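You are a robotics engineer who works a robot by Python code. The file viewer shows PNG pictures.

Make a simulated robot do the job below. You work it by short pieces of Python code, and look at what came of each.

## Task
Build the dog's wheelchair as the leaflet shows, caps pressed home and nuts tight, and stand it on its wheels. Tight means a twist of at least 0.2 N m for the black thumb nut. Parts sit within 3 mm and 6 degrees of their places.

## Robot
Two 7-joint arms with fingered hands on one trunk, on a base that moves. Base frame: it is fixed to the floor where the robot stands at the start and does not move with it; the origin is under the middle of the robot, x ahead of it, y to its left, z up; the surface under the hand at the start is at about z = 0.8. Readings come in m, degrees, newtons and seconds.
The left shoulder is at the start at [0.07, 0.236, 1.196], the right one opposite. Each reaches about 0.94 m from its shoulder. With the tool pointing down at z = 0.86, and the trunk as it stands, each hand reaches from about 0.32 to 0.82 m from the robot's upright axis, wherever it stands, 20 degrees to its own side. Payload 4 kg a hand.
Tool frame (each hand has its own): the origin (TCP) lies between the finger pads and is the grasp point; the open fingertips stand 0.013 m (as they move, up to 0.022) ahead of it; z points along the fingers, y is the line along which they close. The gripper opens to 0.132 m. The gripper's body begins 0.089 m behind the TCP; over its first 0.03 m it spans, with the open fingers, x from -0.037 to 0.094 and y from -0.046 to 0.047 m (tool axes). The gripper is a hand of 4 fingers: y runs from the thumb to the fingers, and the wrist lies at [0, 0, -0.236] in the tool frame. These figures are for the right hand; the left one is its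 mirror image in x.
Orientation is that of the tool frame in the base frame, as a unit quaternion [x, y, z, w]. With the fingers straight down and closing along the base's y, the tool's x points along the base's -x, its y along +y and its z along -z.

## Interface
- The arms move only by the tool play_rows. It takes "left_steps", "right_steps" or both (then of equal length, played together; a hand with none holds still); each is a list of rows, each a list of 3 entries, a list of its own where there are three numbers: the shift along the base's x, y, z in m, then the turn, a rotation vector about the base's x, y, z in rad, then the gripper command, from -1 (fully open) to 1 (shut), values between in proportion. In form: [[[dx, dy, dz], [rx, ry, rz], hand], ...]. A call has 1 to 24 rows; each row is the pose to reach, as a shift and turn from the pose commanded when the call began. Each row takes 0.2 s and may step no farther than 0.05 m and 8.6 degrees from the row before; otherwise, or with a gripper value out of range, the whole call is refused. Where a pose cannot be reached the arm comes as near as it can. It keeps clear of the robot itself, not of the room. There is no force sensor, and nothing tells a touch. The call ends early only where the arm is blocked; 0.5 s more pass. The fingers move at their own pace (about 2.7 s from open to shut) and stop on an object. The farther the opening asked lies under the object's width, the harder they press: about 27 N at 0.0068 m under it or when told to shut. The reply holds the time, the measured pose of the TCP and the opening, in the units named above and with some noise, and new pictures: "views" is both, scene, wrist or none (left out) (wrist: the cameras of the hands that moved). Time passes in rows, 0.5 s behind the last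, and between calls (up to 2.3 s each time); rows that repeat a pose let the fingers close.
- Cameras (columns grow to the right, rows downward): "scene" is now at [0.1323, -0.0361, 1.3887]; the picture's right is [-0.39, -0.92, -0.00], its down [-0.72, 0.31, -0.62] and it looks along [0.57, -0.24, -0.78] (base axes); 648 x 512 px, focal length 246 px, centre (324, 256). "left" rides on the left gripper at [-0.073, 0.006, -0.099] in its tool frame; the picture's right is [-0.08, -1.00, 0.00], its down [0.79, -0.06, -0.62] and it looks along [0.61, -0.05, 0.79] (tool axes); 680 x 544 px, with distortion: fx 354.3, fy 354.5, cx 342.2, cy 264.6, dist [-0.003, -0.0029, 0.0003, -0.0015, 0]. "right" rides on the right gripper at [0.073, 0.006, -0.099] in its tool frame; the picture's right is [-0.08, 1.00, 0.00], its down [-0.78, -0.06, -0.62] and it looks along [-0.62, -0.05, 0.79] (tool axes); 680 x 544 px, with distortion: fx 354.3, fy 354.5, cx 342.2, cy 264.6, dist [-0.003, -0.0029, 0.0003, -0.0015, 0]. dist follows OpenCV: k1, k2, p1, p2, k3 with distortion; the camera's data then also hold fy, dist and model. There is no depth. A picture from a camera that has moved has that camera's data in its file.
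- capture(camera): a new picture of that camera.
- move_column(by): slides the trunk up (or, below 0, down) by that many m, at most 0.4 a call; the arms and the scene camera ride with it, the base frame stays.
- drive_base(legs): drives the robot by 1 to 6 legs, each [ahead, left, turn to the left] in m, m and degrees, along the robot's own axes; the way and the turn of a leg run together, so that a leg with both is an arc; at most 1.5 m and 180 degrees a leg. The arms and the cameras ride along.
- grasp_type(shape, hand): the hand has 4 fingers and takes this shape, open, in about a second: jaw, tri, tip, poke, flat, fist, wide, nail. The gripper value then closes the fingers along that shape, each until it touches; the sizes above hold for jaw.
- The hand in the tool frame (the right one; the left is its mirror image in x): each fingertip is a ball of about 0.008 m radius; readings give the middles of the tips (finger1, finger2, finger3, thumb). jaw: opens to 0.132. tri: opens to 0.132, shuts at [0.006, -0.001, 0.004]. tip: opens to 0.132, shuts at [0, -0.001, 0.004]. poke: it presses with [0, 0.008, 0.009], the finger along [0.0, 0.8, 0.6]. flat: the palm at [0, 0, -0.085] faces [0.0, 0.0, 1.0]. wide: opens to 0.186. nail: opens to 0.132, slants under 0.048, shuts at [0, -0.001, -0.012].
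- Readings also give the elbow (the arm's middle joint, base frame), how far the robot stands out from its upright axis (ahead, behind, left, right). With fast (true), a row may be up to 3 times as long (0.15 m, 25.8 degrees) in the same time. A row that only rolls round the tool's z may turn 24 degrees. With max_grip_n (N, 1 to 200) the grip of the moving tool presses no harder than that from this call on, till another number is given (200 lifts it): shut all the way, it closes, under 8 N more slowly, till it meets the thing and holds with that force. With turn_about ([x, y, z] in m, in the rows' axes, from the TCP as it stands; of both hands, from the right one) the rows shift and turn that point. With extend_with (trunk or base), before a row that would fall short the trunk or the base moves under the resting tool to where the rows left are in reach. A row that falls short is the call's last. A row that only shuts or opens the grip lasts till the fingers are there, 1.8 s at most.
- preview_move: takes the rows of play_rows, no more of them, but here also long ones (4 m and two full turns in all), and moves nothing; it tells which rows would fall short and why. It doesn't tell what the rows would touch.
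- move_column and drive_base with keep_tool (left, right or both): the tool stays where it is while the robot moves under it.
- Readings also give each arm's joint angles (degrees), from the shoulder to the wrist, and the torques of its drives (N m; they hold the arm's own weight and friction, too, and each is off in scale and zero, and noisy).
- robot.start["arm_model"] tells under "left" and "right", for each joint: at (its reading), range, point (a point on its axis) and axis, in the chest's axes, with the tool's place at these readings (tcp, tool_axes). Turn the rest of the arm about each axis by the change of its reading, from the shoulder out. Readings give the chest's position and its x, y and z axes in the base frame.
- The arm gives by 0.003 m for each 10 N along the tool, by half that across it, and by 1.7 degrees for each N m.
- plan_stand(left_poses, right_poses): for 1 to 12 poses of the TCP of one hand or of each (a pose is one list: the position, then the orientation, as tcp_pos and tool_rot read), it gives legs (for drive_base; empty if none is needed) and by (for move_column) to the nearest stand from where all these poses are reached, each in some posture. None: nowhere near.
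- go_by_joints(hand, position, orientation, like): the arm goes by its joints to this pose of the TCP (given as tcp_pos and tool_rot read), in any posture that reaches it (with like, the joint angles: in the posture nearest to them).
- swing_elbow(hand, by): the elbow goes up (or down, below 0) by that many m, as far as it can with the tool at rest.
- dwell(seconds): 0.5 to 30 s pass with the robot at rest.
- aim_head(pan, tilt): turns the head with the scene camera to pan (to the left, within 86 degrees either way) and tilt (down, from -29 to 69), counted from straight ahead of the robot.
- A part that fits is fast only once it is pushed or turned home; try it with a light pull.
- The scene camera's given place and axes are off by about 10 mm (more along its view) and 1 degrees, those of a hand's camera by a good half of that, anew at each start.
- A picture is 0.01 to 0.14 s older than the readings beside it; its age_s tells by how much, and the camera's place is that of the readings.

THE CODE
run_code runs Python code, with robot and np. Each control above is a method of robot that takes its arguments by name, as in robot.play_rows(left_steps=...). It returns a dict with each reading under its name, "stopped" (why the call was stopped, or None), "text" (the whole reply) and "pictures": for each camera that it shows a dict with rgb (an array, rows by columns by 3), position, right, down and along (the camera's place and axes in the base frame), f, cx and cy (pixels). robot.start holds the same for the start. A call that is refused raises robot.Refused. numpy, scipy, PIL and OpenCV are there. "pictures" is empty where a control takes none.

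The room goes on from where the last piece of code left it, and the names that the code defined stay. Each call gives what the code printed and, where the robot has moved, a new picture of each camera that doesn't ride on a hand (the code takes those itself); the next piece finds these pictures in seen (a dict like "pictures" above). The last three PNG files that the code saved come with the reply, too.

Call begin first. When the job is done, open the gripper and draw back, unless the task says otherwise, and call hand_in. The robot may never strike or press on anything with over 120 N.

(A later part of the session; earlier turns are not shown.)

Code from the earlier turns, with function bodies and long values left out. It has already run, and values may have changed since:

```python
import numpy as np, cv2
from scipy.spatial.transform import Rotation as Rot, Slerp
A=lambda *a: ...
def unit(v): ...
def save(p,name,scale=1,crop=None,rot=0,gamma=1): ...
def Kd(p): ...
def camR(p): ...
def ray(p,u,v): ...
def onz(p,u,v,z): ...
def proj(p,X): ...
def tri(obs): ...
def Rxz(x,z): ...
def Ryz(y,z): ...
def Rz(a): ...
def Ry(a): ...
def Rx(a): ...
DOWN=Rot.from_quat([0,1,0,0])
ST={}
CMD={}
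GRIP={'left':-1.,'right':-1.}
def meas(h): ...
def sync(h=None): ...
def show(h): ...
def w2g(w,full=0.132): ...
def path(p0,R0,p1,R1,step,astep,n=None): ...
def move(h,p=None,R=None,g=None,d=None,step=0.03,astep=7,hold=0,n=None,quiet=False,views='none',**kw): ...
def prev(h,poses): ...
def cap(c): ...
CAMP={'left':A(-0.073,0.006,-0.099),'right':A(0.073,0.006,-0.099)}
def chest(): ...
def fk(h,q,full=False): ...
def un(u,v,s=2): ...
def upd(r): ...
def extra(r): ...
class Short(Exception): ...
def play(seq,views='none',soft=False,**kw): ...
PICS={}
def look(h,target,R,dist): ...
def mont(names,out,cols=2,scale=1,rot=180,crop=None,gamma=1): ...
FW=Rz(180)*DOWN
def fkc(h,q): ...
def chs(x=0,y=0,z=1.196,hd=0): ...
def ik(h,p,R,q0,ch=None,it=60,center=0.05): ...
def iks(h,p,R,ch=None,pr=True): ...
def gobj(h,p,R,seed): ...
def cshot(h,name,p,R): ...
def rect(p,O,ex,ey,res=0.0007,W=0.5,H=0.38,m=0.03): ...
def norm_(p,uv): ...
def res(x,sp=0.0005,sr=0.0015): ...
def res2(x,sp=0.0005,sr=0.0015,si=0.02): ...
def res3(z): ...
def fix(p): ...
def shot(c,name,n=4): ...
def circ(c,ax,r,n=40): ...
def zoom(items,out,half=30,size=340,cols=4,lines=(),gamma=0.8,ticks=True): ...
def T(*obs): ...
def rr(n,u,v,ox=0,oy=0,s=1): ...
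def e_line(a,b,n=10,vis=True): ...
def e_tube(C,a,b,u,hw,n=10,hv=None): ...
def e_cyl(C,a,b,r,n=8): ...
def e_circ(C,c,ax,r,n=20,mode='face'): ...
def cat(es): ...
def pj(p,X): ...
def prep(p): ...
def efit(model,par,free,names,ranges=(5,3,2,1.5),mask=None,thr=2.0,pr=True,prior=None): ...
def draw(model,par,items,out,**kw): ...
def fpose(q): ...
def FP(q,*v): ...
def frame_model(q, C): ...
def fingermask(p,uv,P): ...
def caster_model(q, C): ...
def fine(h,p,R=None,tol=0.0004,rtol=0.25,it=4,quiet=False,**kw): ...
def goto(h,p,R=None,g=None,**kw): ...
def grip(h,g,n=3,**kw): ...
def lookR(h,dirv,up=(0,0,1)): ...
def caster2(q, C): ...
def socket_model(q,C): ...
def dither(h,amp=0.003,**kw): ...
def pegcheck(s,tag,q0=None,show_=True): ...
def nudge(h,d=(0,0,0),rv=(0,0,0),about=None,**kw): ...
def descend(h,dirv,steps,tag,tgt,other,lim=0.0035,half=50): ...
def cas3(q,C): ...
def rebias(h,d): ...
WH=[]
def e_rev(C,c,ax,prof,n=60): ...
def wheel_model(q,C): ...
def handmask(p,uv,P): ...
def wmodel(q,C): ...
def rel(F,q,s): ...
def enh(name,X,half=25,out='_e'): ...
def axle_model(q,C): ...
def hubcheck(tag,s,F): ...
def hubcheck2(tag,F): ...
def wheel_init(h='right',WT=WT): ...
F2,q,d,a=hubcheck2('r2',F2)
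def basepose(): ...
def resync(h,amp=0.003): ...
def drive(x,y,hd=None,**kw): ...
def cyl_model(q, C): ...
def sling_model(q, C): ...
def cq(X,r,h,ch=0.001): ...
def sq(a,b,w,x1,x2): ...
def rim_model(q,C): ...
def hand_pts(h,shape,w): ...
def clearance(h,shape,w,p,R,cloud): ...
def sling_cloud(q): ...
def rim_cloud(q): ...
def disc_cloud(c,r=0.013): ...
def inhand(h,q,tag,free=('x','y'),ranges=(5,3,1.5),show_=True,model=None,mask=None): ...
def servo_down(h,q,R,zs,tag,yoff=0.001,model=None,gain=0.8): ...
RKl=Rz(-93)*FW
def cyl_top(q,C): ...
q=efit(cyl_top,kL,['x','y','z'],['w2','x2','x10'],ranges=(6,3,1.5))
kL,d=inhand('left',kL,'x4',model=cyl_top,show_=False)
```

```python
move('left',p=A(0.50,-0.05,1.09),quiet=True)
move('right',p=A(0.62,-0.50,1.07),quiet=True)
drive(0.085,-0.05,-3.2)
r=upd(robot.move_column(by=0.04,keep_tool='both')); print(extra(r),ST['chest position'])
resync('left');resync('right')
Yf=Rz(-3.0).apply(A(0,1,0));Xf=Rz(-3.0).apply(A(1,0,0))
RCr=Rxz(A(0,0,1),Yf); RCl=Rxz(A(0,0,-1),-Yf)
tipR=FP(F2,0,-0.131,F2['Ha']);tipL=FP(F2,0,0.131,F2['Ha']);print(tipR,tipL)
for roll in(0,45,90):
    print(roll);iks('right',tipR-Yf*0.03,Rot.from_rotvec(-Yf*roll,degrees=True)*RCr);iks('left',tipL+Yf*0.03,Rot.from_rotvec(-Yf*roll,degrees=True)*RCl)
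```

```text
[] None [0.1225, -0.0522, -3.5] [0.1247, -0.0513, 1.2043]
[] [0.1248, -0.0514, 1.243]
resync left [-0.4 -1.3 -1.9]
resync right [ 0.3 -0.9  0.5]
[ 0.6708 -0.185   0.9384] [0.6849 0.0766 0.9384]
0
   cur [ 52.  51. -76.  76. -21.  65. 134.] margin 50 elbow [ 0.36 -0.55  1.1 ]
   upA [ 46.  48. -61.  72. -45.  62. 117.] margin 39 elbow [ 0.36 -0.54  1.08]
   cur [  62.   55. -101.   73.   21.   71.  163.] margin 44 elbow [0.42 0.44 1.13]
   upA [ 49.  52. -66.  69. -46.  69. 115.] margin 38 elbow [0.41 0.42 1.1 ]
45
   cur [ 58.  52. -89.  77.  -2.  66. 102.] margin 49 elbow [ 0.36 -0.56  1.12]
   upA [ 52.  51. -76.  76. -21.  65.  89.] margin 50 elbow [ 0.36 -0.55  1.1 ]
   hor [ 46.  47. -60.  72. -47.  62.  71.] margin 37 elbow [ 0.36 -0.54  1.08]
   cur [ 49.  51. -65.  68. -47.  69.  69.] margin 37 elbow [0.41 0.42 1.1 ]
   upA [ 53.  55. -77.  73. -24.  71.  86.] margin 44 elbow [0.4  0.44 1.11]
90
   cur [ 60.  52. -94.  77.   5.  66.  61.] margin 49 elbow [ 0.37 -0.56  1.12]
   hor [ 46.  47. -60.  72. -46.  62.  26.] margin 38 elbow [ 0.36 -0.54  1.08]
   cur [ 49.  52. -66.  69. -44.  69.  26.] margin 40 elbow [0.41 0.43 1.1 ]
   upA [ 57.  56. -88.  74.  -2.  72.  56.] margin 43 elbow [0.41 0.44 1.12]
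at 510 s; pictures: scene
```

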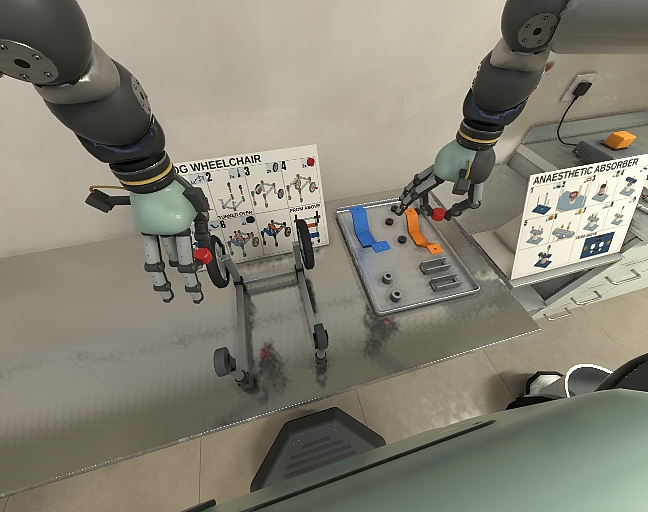

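```python
move('right',p=A(0.64,-0.30,1.04),R=Rz(-50)*Rx(0)*DOWN,quiet=True) if False else None
print(CMD['right'][0],CMD['right'][1].as_matrix())
CTr=A(-0.001,-0.001,0.015)
pr=tipR-Yf*0.06-RCr.apply(CTr)
prev('right',[(pr+A(-0.02,-0.02,0.10),RCr),(pr,RCr)])
Rl=lookR('left',A(0.6,-1,-0.75)); pl=look('left',tipR-Yf*0.04+A(0,0,0.03),Rl,0.30); print(pl); iks('left',pl,Rl)
```

```text
[ 0.5573 -0.4323  1.0707] [[-0.79    0.6131 -0.0012]
 [ 0.6131  0.79    0.0025]
 [ 0.0025  0.0012 -1.    ]]
every row is in reach
right fingertips at the last pose, as now bent (base frame): [[0.745, -0.261, 0.963], [0.684, -0.257, 0.94], [0.745, -0.261, 0.917], [0.648, -0.256, 0.94]]
[ 0.5915 -0.0961  1.0618]
   cur [ 120.   23. -103.  117.  -61.   11.   38.] margin 23 elbow [0.5  0.27 1.4 ]
at 510 s; pictures: scene
```

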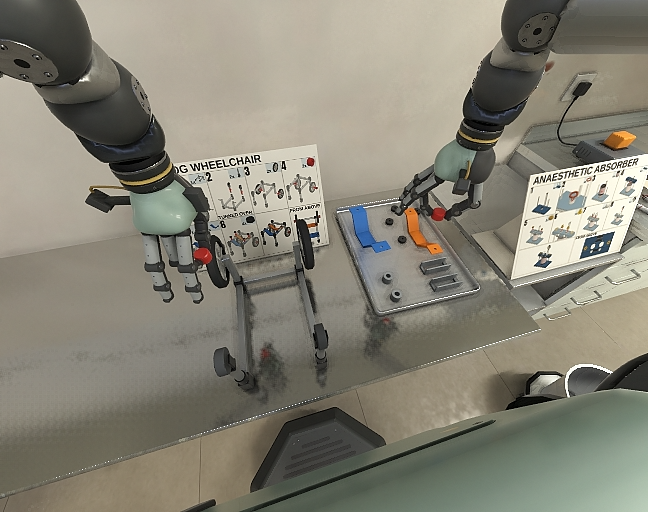

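```python
move('right',p=pr+A(-0.02,-0.02,0.10),R=RCr,step=0.02,astep=6)
move('right',p=pr,step=0.012,hold=1)
move('left',p=pl,R=Rl,hold=1)
shot('left','y1l');shot('right','y1r');mont(['y1l','y1r'],'m.png',2,1.2)
```

```text
right p [ 0.6463 -0.2793  1.0395] err mm [-1.6  0.7  0.1] rot err [ 0.  -0.3  0.1] w 0.0223 q [58.4, 65.8, -76.2, 88.8, -15.3, 67.5, 146.5] stop None
right p [ 0.6672 -0.2605  0.9392] err mm [-0.7 -0.5 -0.2] rot err [ 0.1 -0.2  0.2] w 0.0221 q [55.2, 54.4, -82.1, 73.6, -15.0, 71.0, 137.1] stop None
left p [ 0.5902 -0.0962  1.0614] err mm [-1.3 -0.1 -0.4] rot err [ 0.2  0.2 -0.1] w 0.0202 q [123.9, 22.7, -107.9, 118.7, -56.1, 12.1, 39.7] stop None
at 519 s; pictures: scene, m.png
```

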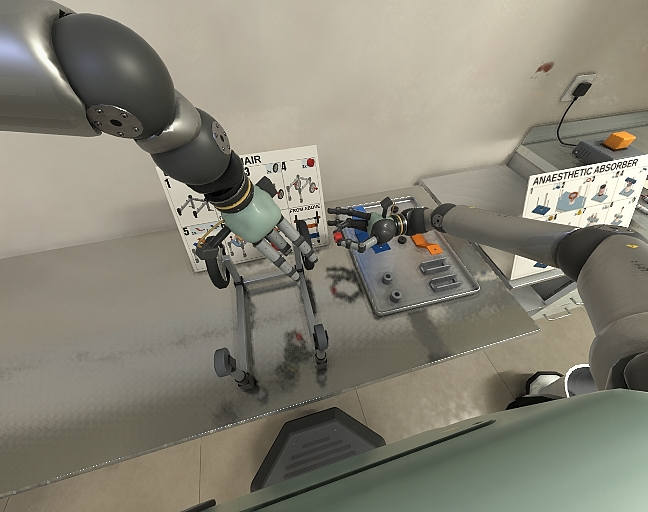

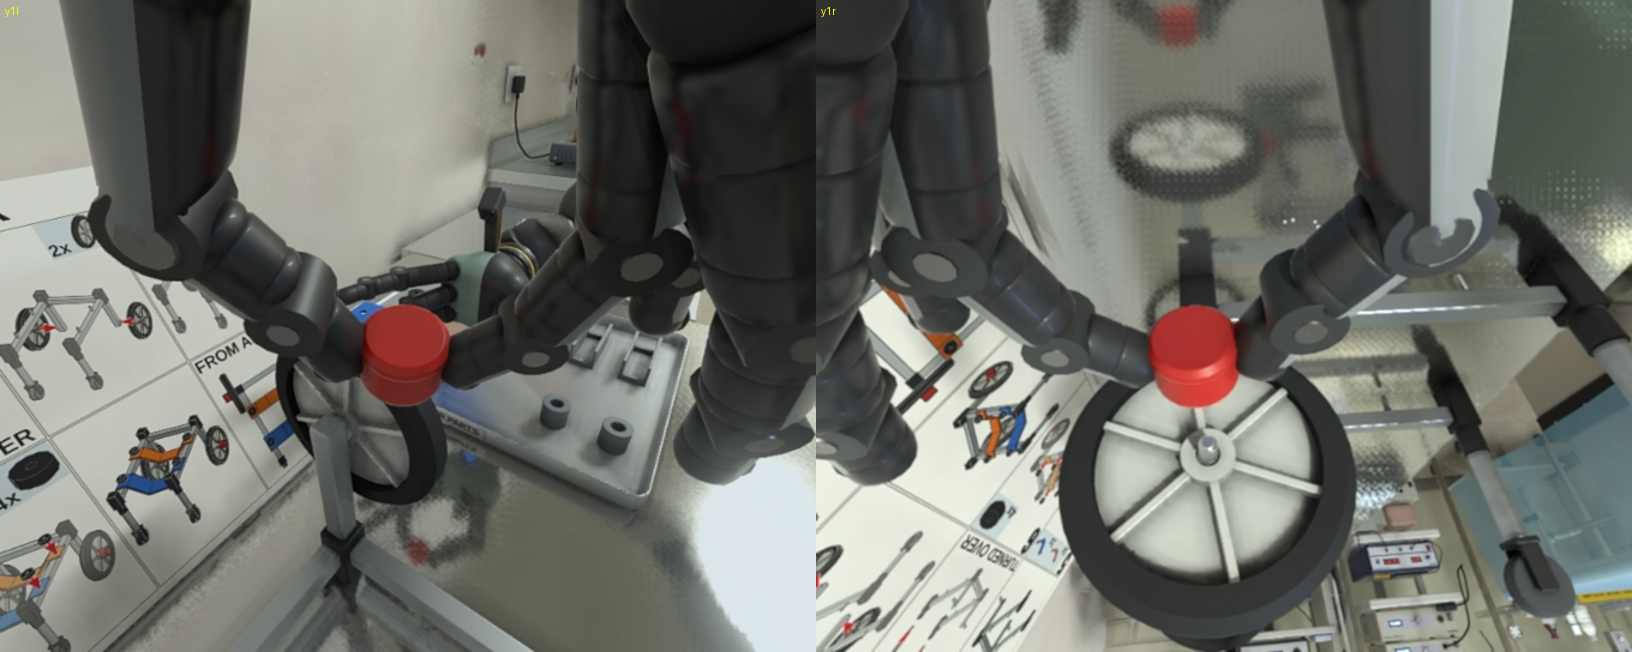

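```python
def campose(h,c,dirv):
    R=lookR(h,dirv);return np.array(c,float)-R.apply(CAMP[h]),R
pl,Rl=campose('left',A(0.435,-0.215,0.97),A(1,0.06,-0.47));print(pl);iks('left',pl,Rl)
move('left',p=A(0.53,-0.21,1.08),R=Rl,soft=True)
move('left',p=pl,step=0.015,hold=1,soft=True)
shot('left','y1l');shot('right','y1r');mont(['y1l','y1r'],'m.png',2,1.2)
```

```text
[ 0.5451 -0.2084  0.9152]
   cur [ 110.  -22. -113.  100.  -74.   -8.  123.] margin 1 elbow [0.49 0.01 1.34]
left p [ 0.53   -0.2099  1.083 ] err mm [0.  0.1 3. ] rot err [-0.1  0.1  0.1] w 0.0207 q [133.8, -15.2, -99.4, 105.5, -74.9, 13.5, 122.2] stop None
left p [ 0.5435 -0.2089  0.9136] err mm [-1.6 -0.5 -1.6] rot err [-0.1  0.1  0.1] w 0.0207 q [109.9, -21.7, -112.5, 100.9, -74.2, -8.6, 124.1] stop None
at 524 s; pictures: scene, m.png
```

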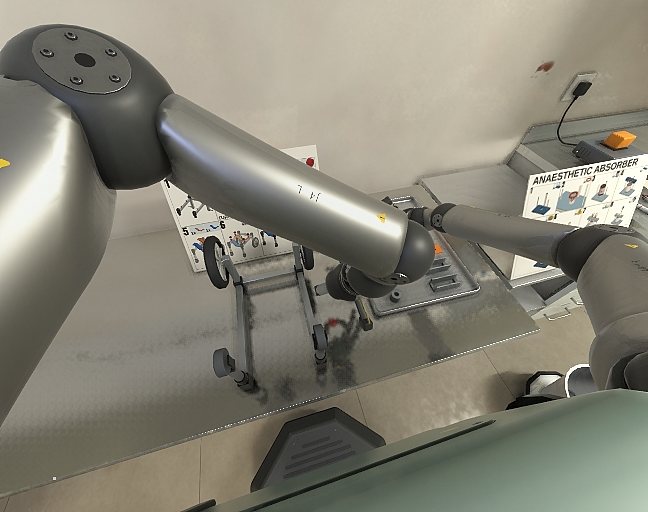

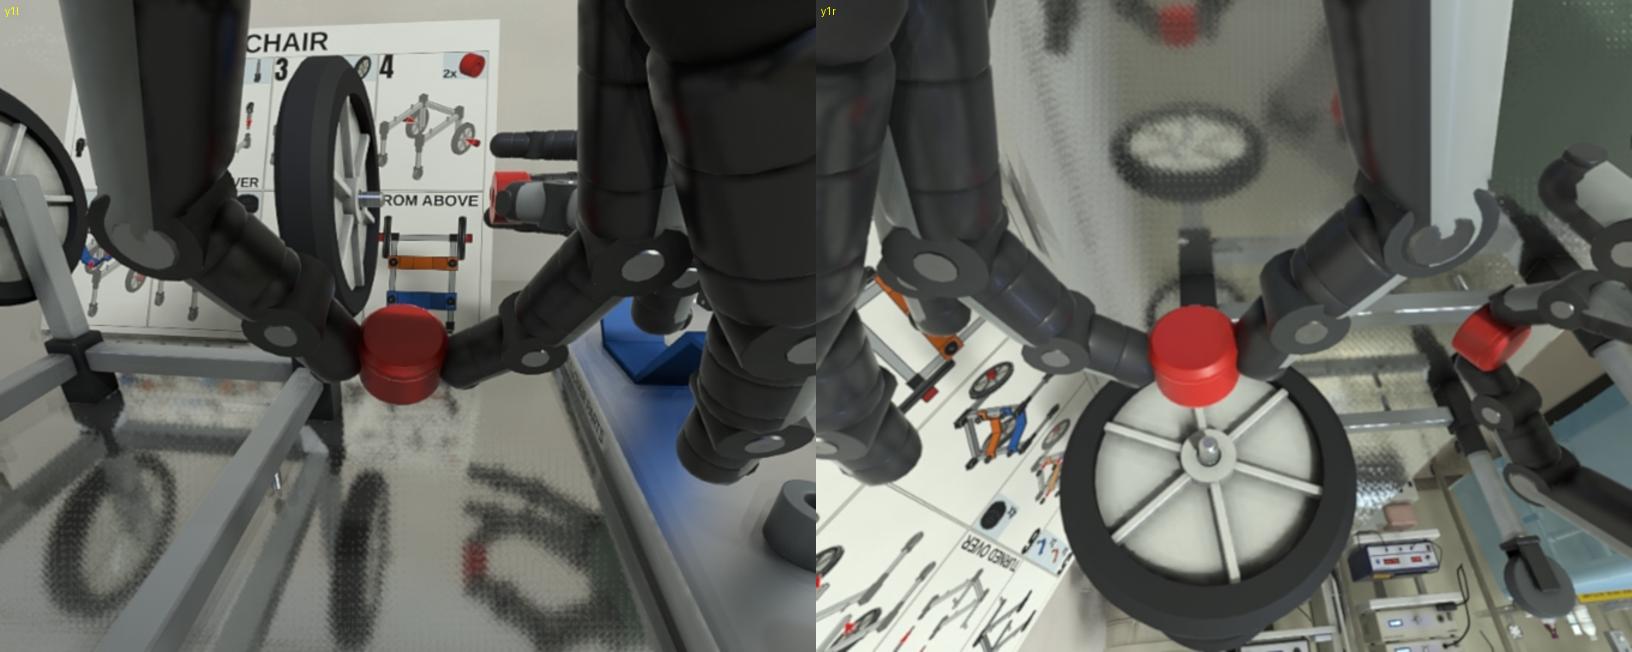

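```python
lib15 = r'''
def capq(o,ztop):
    """cylinder whose local z (mouth to top) is ztop; parameters x,y,z,u,v = tilts"""
    return dict(x=o[0],y=o[1],z=o[2],u=0.,v=0.,Z=unit(ztop))
def capaxis(q):
    Z=q['Z'];a=unit(np.cross(Z,A(0.01,0.02,1) if abs(Z[2])<0.9 else A(1,0,0)));b=np.cross(Z,a);return unit(Z+np.radians(q['u'])*a+np.radians(q['v'])*b)
def cap_model(q,C,r=0.0127,h=0.018,c=0.0013):
    o=A(q['x'],q['y'],q['z']);Z=capaxis(q);r=q.get('r',r);h=q.get('hgt',h)
    es=e_rev(C,o,Z,[(r-c,h),(r,h-c),(r-0.0003,0.0004),(r-0.0007,0)],48)
    es+=e_cyl(C,o+Z*0.002,o+Z*(h-0.003),r-0.0002,8)
    return es
def redmask(p,uv,P):
    a=np.asarray(p['rgb'],float);red=(a[...,0]>1.5*a[...,1]+8)&(a[...,0]>50)
    red=cv2.dilate(red.astype(np.uint8),np.ones((9,9),np.uint8))
    u=np.clip(uv[:,0].round().astype(int),0,679);v=np.clip(uv[:,1].round().astype(int),0,543);return red[v,u]>0
'''
open('lib15.py','w').write(lib15); exec(lib15)
def capcheck(h,tag,s,CT,wq,Za=None,new=True):
    if new: shot('left',tag+'l',6);shot('right',tag+'r',6)
    own=tag+h[0];oth=tag+('l' if h=='right' else 'r')
    m,Rm=meas(h)
    c=capq(m+Rm.apply(CT),Rm.apply(A(0,0,-1) if Za is None else Za))
    c=efit(cap_model,c,['x','y','z','u','v'],[own,oth],ranges=(5,3,2,1.5),mask=redmask,prior=dict(u=5,v=5))
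    wq=efit(wheel_model,wq,['x','y','z','yaw','ry'],[own,oth],ranges=(5,3,2,1.5),mask=fingermask)
    w,Mw=fpose(wq);a=Mw[:,0]*np.sign(Mw[1,0])*s
    t=w+a*0.0235
    ax_=efit(axle_model,dict(x=t[0],y=t[1],z=t[2],a=s*Yf,l0=0.001,l1=0.010),['x','y','z'],[own,oth],ranges=(3,2,1.5),prior=dict(x=0.001,y=0.002,z=0.001))
    t=A(ax_['x'],ax_['y'],ax_['z']);o=A(c['x'],c['y'],c['z']);Z=capaxis(c);M=np.array([Xf,Yf,A(0,0,1)])
    print('tip-mouth mm',np.round(M@(t-o)*1000,1),'(by wheel)',np.round(M@(w+a*0.0235-o)*1000,1),'cap axis',np.round(M@Z,3),'in hand',np.round(Rm.inv().apply(o-m)*1000,1),np.round(Rm.inv().apply(Z),3))
    draw(lambda _,C:cap_model(c,C)+wheel_model(wq,C)+axle_model(ax_,C),None,[(oth,(t+o)/2,max(35,int(np.linalg.norm(t-o)*900+20))),(own,(t+o)/2,90)],'z1.png',size=680)
    return c,wq,t
wR=FP(F2,0,-0.107,F2['Ha'])
wqR=dict(WH[0],x=wR[0],y=wR[1],z=wR[2],yaw=87,ry=0,zmin=-1)
c,wqR,t=capcheck('right','y1',-1,CTr,wqR,new=False)
```

```text
n 75 mad px 0.39 {'x': 0.6694, 'y': -0.2459, 'z': 0.9381, 'u': 1.5723, 'v': -0.1698}
n 103 mad px 0.38 {'x': 0.6709, 'y': -0.16, 'z': 0.9371, 'yaw': 88.5538, 'ry': -1.7815}
n 55 mad px 0.29 {'x': 0.6704, 'y': -0.1865, 'z': 0.9358}
tip-mouth mm [-2.1 59.4 -2.3] (by wheel) [-2.3 62.4 -1.7] cap axis [-0.028 -1.     0.004] in hand [-2.7  1.3 15.4] [ 0.003 -0.027 -1.   ]
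at 524 s; pictures: z1.png
```

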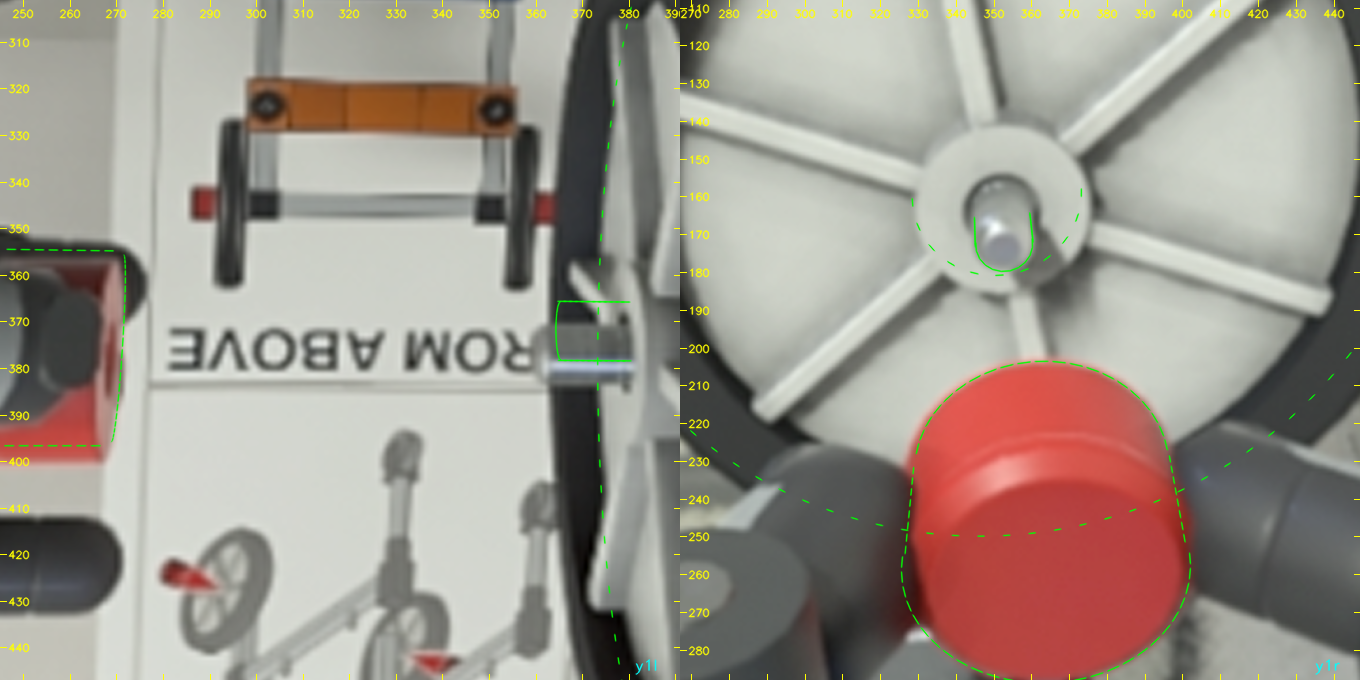

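```python
t=T(('y1l',360.5,377),('y1r',352.5,172.5))
c=capq(A(0.668,-0.246,0.940),-Yf)
c=efit(cap_model,c,['x','y','z'],['y1r'],ranges=(5,3,2,1.5),mask=redmask)
uv=proj(PICS['y1r'],A(c['x'],c['y'],c['z']));print(uv)
o=T(('y1l',268.5,378.7),('y1r',*uv))
M=np.array([Xf,Yf,A(0,0,1)]);print(np.round(M@(t-o)*1000,1))
nudge('right',t-o-Yf*0.024,step=0.005,hold=1)
shot('left','y2l',6);shot('right','y2r',6)
zoom([('y2l',(345,378),40),('y2r',(357,215),45)],'z1.png',size=680)
```

```text
[ 0.6702 -0.1892  0.9383] [[-0.5, -1.2], [-0.0, -1.6]]
n 56 mad px 0.4 {'x': 0.6694, 'y': -0.2455, 'z': 0.9379}
[362.4771 232.9069]
[ 0.6693 -0.2472  0.9396] [[-0.5, -0.8], [0.1, -1.6]]
[-2.2 57.9 -1.4]
right p [ 0.6658 -0.2271  0.9393] err mm [-1.7 -1.1  1.2] rot err [ 0.1 -0.2  0.2] w 0.0221 q [53.8, 52.9, -80.4, 77.2, -15.1, 65.8, 137.3] stop None
at 526 s; pictures: scene, z1.png
```

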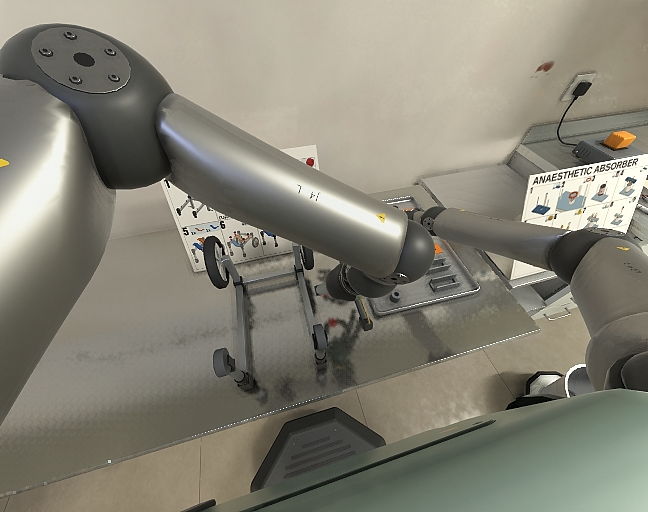

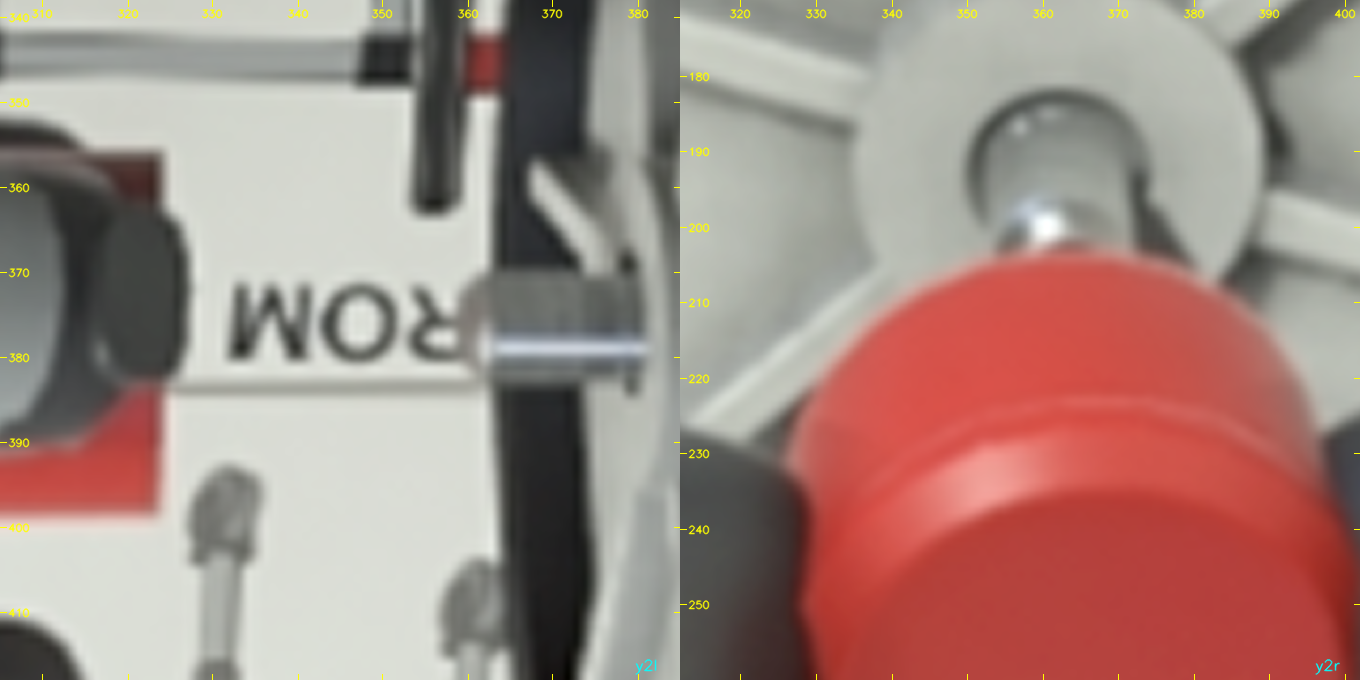

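```python
t=T(('y2l',359.5,376.5),('y2r',362.3,206));o=T(('y2l',324,377.3),('y2r',*uv))
print(np.round(M@(t-o)*1000,1))
hub0=T(('y2l',381,376.3),('y2r',362.2,191.5));print(np.round(M@(hub0-o)*1000,1))
nudge('right',t-o-Yf*0.004,step=0.003,hold=1)
shot('left','y3l',6);shot('right','y3r',6)
wq=efit(wheel_model,dict(wqR,x=hub0[0]+0.0005,y=hub0[1]+0.011,z=hub0[2],yaw=87,ry=0),['x','y','z','yaw','ry'],['y2r'],ranges=(5,3,2,1.5),mask=fingermask)
zoom([('y3l',(355,378),40),('y3r',(357,215),80)],'z1.png',size=680)
```

```text
[ 0.6678 -0.1899  0.9392] [[-0.1, -0.2], [-0.0, -0.3]]
[ 0.6656 -0.2122  0.9402] [[0.1, 0.2], [-0.0, 0.4]]
[ 1.  22.4 -1. ]
[ 0.6692 -0.176   0.9389] [[-0.1, -0.2], [-0.0, -0.4]]
[ 1.7 36.4 -1.3]
right p [ 0.6684 -0.2079  0.9365] err mm [-1.1 -0.2 -0.6] rot err [ 0.1 -0.2  0.2] w 0.0221 q [53.2, 51.4, -79.8, 77.9, -15.2, 63.6, 137.3] stop None
n 99 mad px 0.17 {'x': 0.6696, 'y': -0.166, 'z': 0.9385, 'yaw': 86.0136, 'ry': 0.1832}
at 528 s; pictures: scene, z1.png
```

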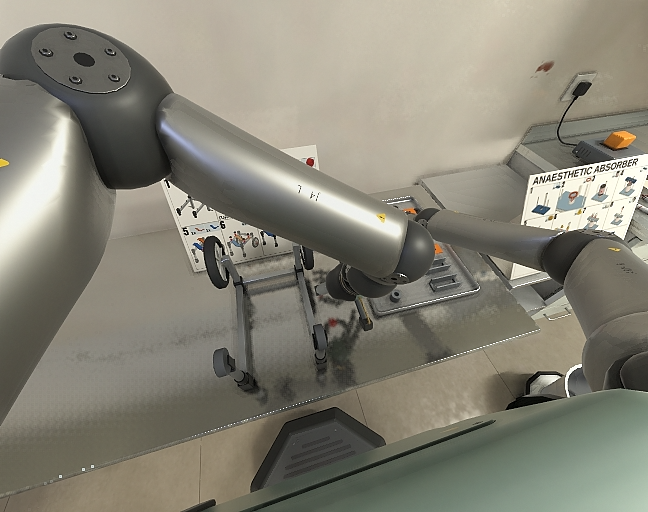

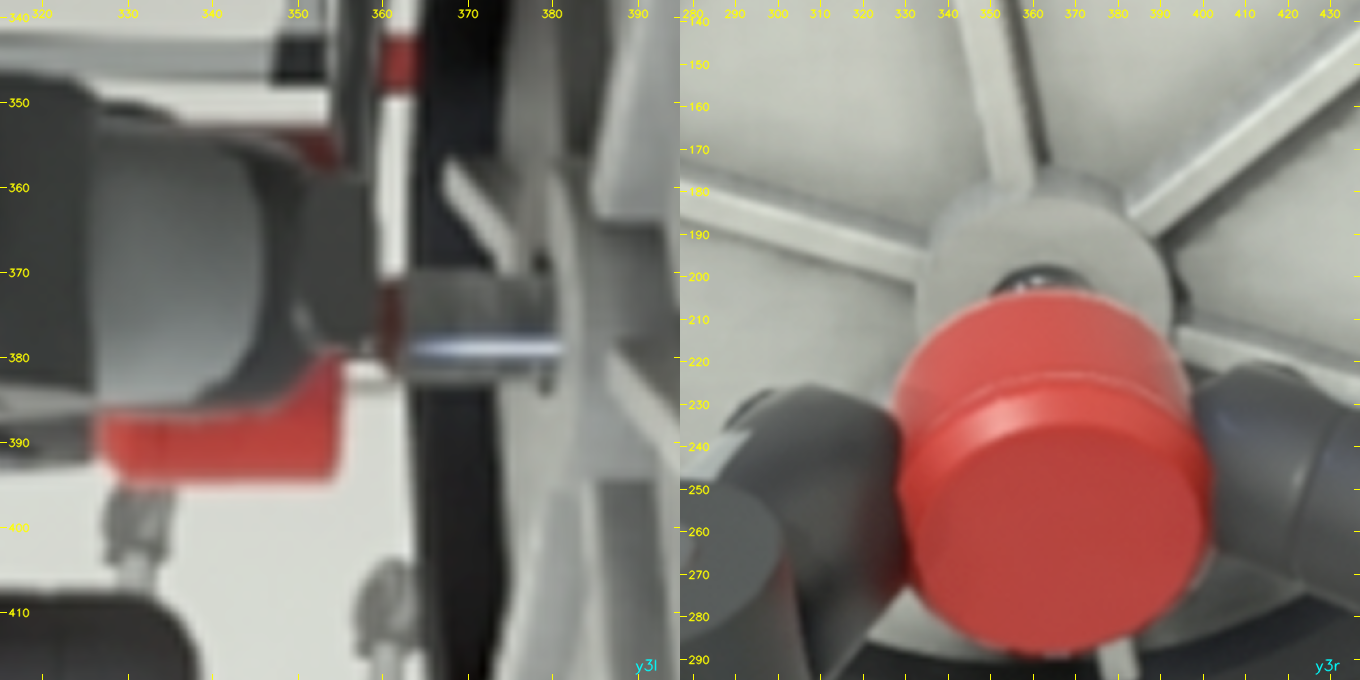

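```python
nudge('right',Xf*0.0008+A(0,0,0.0014)+Yf*0.001,step=0.001,hold=1)
shot('left','y3l',6);shot('right','y3r',6)
zoom([('y3l',(355,378),40),('y3r',(357,215),45)],'z1.png',size=680)
```

```text
right p [ 0.6695 -0.208   0.9399] err mm [-0.8 -1.3  1.4] rot err [-0.  -0.1  0.4] w 0.0221 q [53.5, 51.4, -79.7, 77.9, -15.3, 63.6, 137.4] stop None
at 529 s; pictures: scene, z1.png
```

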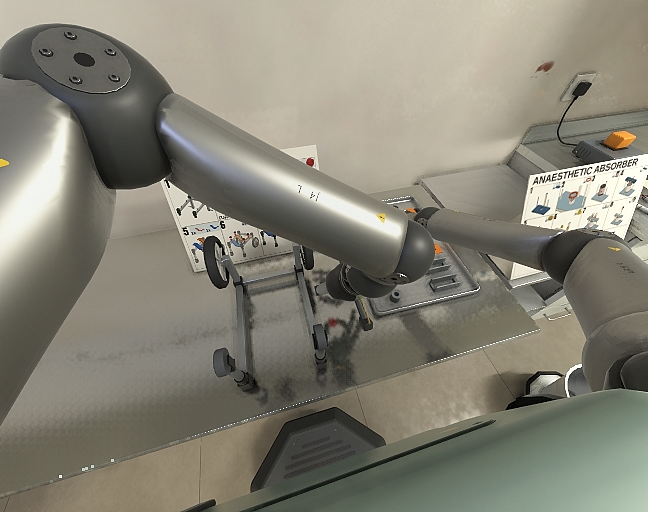

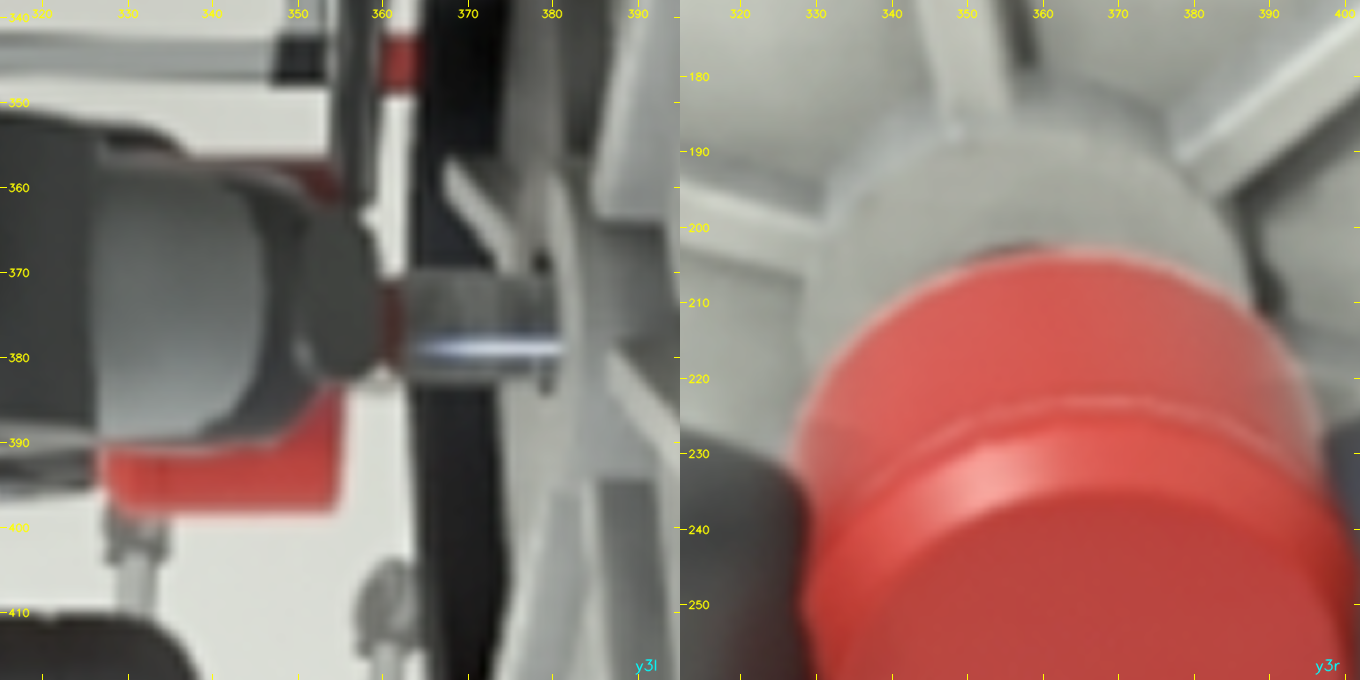

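```python
nudge('right',-Xf*0.0005+A(0,0,-0.0003)+Yf*0.003,step=0.001,hold=0)
its=[];it2=[]
for i,s_ in enumerate([0,0.003,0.003,0.003]):
    if s_: move('right',d=Yf*s_,step=0.001)
    shot('left','p%d'%i,3); shot('right','pr%d'%i,2); its.append(('p%d'%i,(365,378),40)); it2.append(('pr%d'%i,(360,230),70))
zoom(its+it2,'z1.png',size=400,cols=4)
```

```text
right p [ 0.6688 -0.2036  0.9369] err mm [-1.2  0.1 -1.3] rot err [-0.  -0.2  0.3] w 0.0221 q [53.2, 51.1, -79.6, 78.1, -15.3, 63.1, 137.3] stop None
right p [ 0.6686 -0.2007  0.9387] err mm [-1.6  0.   0.5] rot err [-0.  -0.1  0.1] w 0.0221 q [54.0, 51.0, -81.4, 78.4, -12.7, 62.8, 139.0] stop None
right p [ 0.6698 -0.1984  0.9381] err mm [-0.5 -0.7 -0.1] rot err [ 0.1 -0.2  0.2] w 0.022 q [54.0, 50.7, -81.4, 78.3, -12.7, 62.7, 139.0] stop None
right p [ 0.6699 -0.1963  0.9391] err mm [-0.6 -1.6  0.9] rot err [-0.  -0.2  0. ] w 0.022 q [53.9, 50.8, -81.2, 78.8, -12.8, 62.2, 139.1] stop None
at 532 s; pictures: scene, z1.png
```

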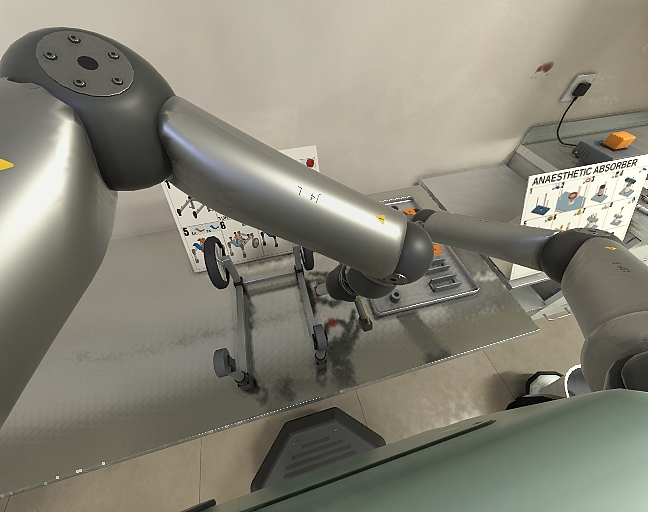

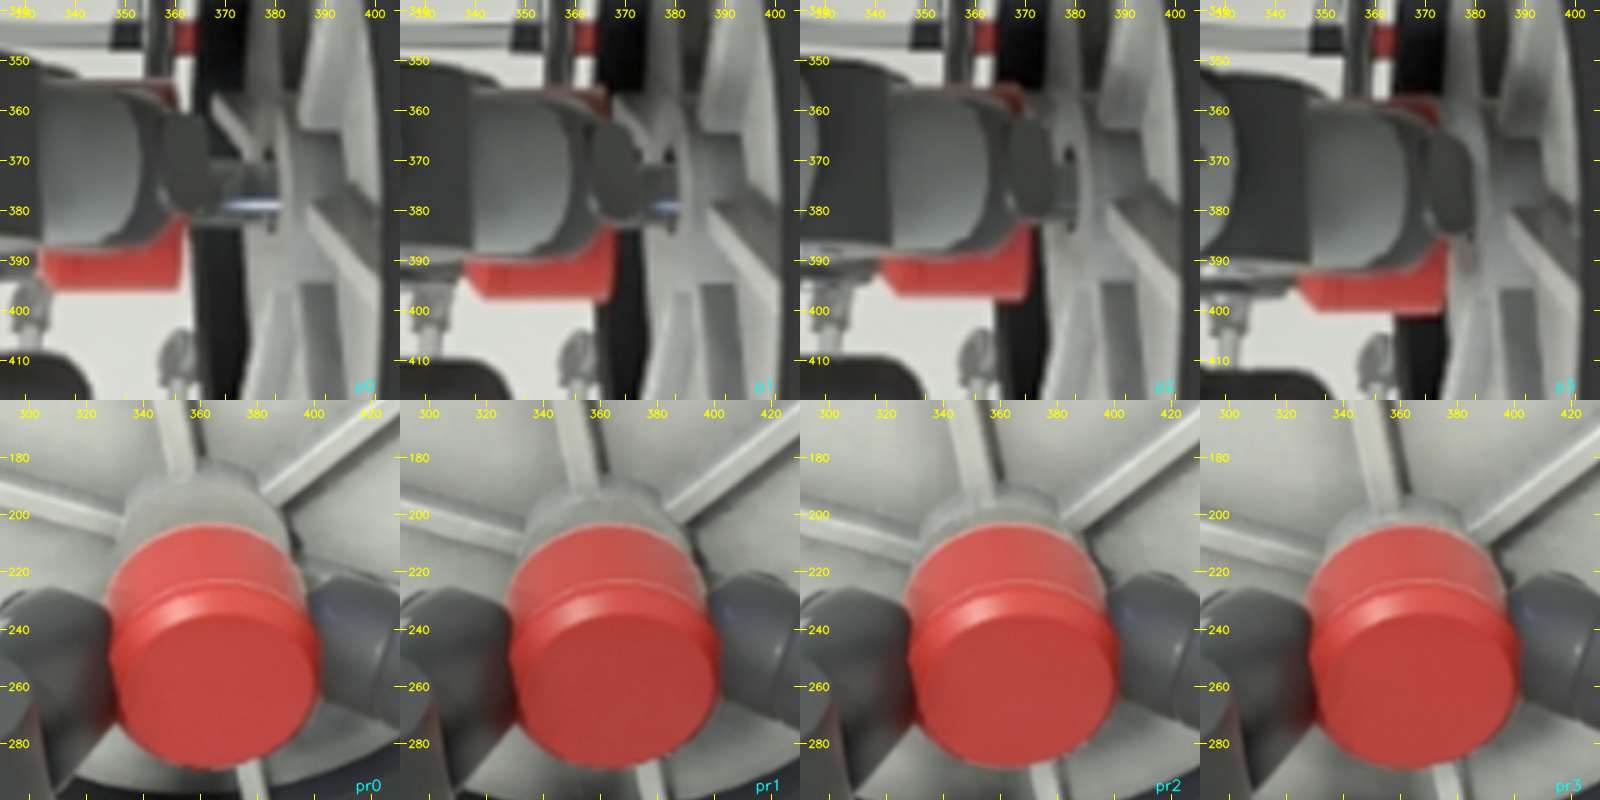

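```python
its=[];it2=[]
for i,s_ in enumerate([0.002,0.002,0.002]):
    move('right',d=Yf*s_,step=0.001)
    shot('left','p%d'%i,3); shot('right','pr%d'%i,2); its.append(('p%d'%i,(375,378),40)); it2.append(('pr%d'%i,(360,230),70))
zoom(its+it2,'z1.png',size=450,cols=3)
```

```text
right p [ 0.6698 -0.1934  0.9389] err mm [-0.8 -0.7  0.7] rot err [-0.  -0.2  0.3] w 0.0221 q [53.8, 50.5, -81.2, 78.7, -12.8, 61.9, 139.0] stop None
right p [ 0.6695 -0.192   0.9382] err mm [-1.2 -1.3  0. ] rot err [ 0.1 -0.2 -0. ] w 0.0224 q [53.7, 50.3, -81.1, 78.6, -12.7, 61.8, 139.0] stop None
right p [ 0.671  -0.1906  0.9391] err mm [ 0.2 -1.9  0.9] rot err [-0.  -0.1 -0.2] w 0.0224 q [53.7, 50.2, -81.0, 78.8, -12.8, 61.4, 139.1] stop None
at 534 s; pictures: scene, z1.png
```

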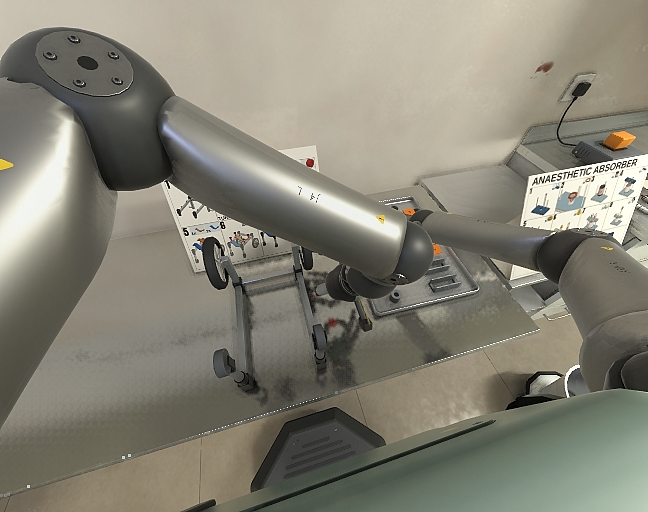

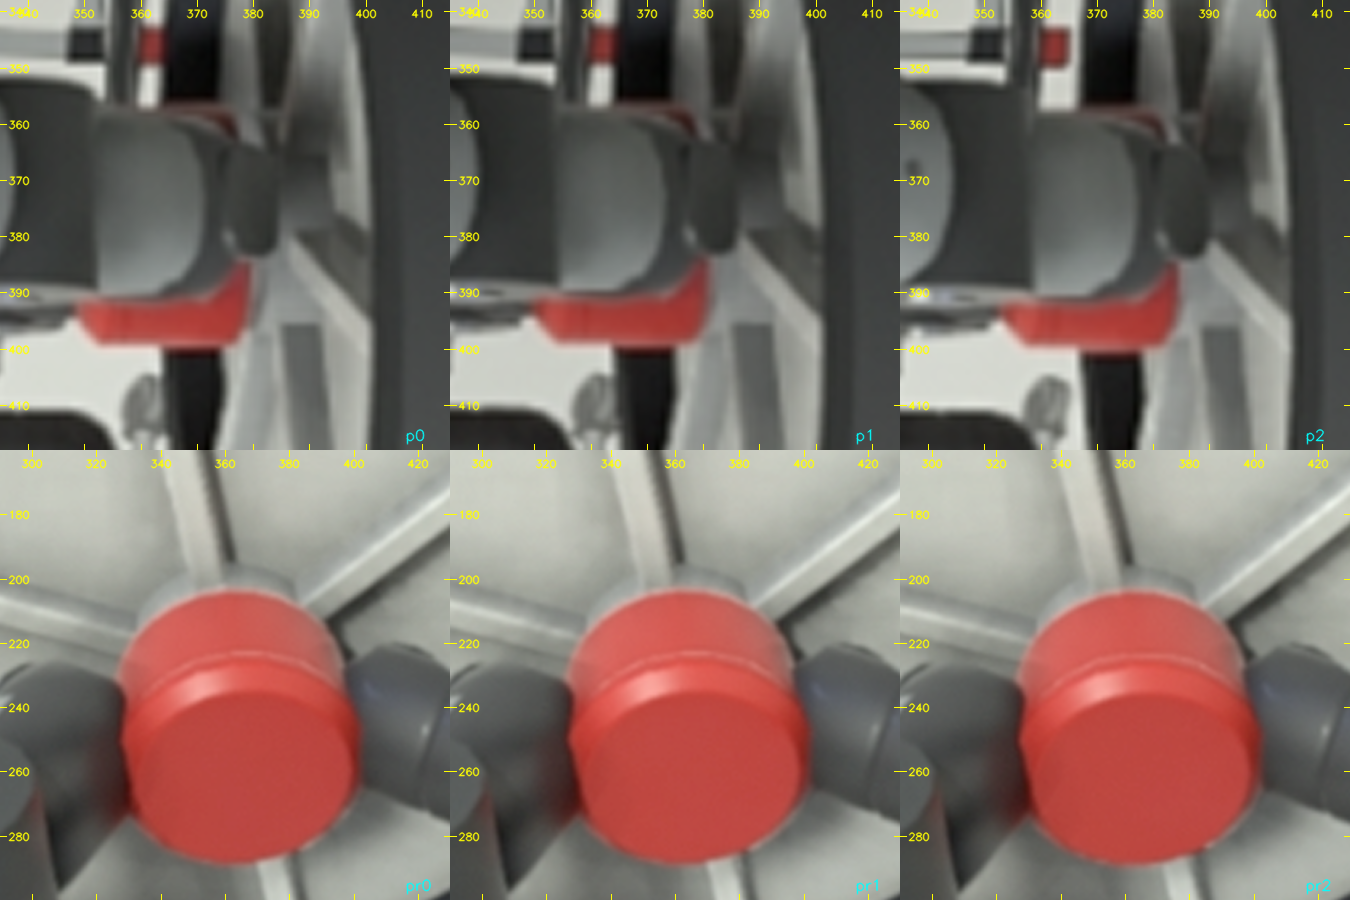

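```python
move('right',d=-Yf*0.0005,quiet=True)
grip('right',w2g(0.05),n=5)
move('right',d=-Yf*0.05,step=0.008,quiet=True)
shot('left','z1',6); shot('right','z1r',4)
zoom([('z1',(375,378),45),('z1r',(355,170),70)],'z1.png',size=600)
print(ST['left_fingertips'],ST['left_gripper_width'])
```

```text
grip right 0.0498 [[0.0222, 0.1034, -0.012], [-0.0003, 0.0326, 0.0055], [-0.0226, 0.1024, -0.0114], [0.0002, -0.0336, 0.0045]] [0.6714, -0.1894, 0.9382]
[[-0.0232, 0.0763, 0.0043], [-0.0005, 0.0168, 0.0046], [0.0232, 0.0774, 0.0043], [0.0002, -0.0197, 0.0019]] 0.0217
at 539 s; pictures: scene, z1.png
```

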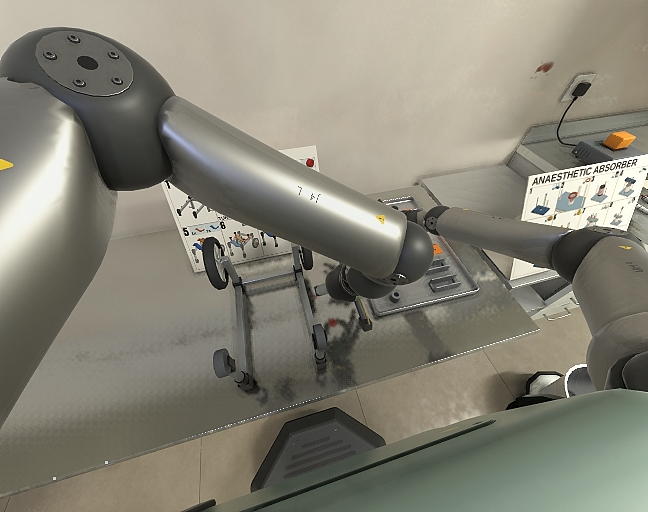

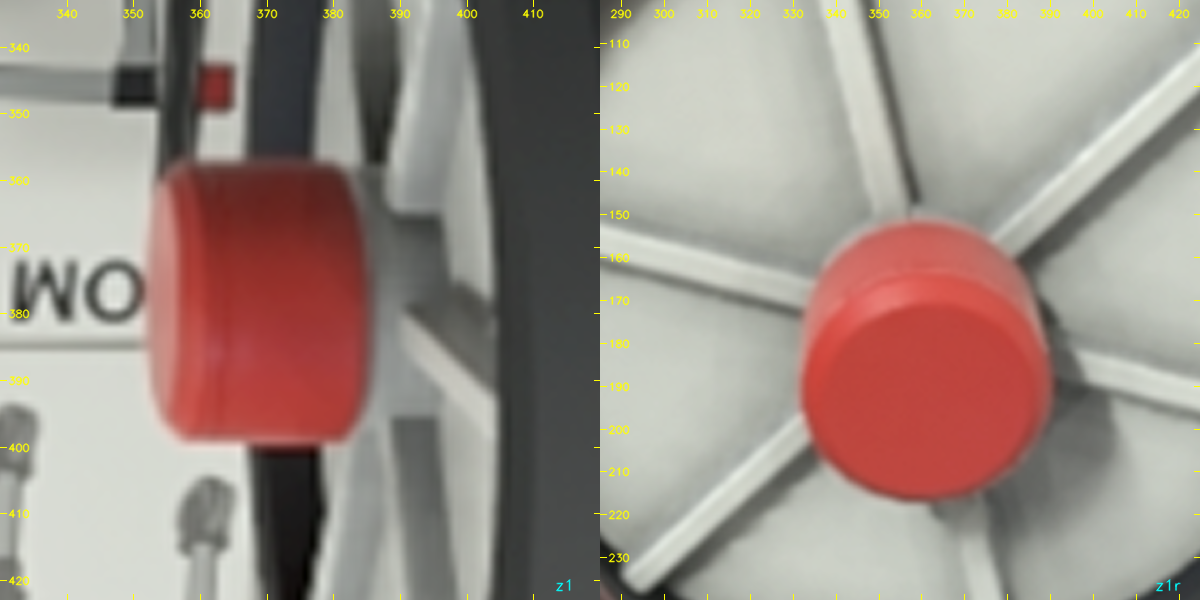

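```python
move('left',p=A(0.53,-0.21,1.10),step=0.02,quiet=True)
move('left',p=A(0.56,0.16,1.10),R=Rz(-70)*Ry(-25)*FW,quiet=True)
tipL=t+Yf*0.262+Yf*0.002; print(tipL)
CTl=A(0.002,-0.0015,0.0145)
pl=tipL+Yf*0.055-RCl.apply(CTl)
prev('left',[(pl+A(-0.02,0.03,0.10),RCl),(pl,RCl)])
move('left',p=pl+A(-0.02,0.03,0.10),R=RCl,step=0.02,astep=6)
move('left',p=pl,step=0.012,hold=1)
move('right',d=-Yf*0.02+A(-0.02,0,0.12),step=0.02,quiet=True)
move('right',p=A(0.55,-0.25,1.10),R=Ry(-25)*DOWN,step=0.02,astep=6)
upd(robot.grasp_type(shape='jaw',hand='right')); GRIP['right']=-1
grip('right',w2g(0.06),n=3)
pr,Rr=campose('right',A(0.45,0.125,0.97),A(1,-0.18,-0.47));print(pr);iks('right',pr,Rr)
```

```text
[0.6816 0.0738 0.9392]
every row is in reach
left fingertips at the last pose, as now bent (base frame): [[0.763, 0.135, 0.965], [0.702, 0.137, 0.942], [0.763, 0.135, 0.919], [0.667, 0.141, 0.942]]
left p [0.6668 0.1757 1.0425] err mm [0.1 2.6 1.3] rot err [-0.1  0.2 -0.1] w 0.0203 q [46.7, 60.3, -46.5, 74.6, -70.2, 68.9, 107.1] stop None
left p [0.6871 0.1435 0.9396] err mm [ 0.4  0.4 -1.6] rot err [ 0.1 -0.  -0.1] w 0.0203 q [54.0, 50.3, -68.5, 58.6, -64.6, 74.8, 96.7] stop None
right p [ 0.5511 -0.2497  1.102 ] err mm [1.1 0.3 2. ] rot err [ 0.1 -0.1  0. ] w 0.0498 q [139.0, 43.8, -110.9, 142.2, -72.6, 7.1, 93.4] stop None
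grip right 0.0604 [[0.023, 0.038, 0.0047], [-0.0001, 0.0375, 0.0053], [-0.0234, 0.0379, 0.0048], [0.0005, -0.0412, 0.0032]] [0.5504, -0.2502, 1.1015]
[0.5584 0.1054 0.915 ]
   none
at 565 s; pictures: scene
```

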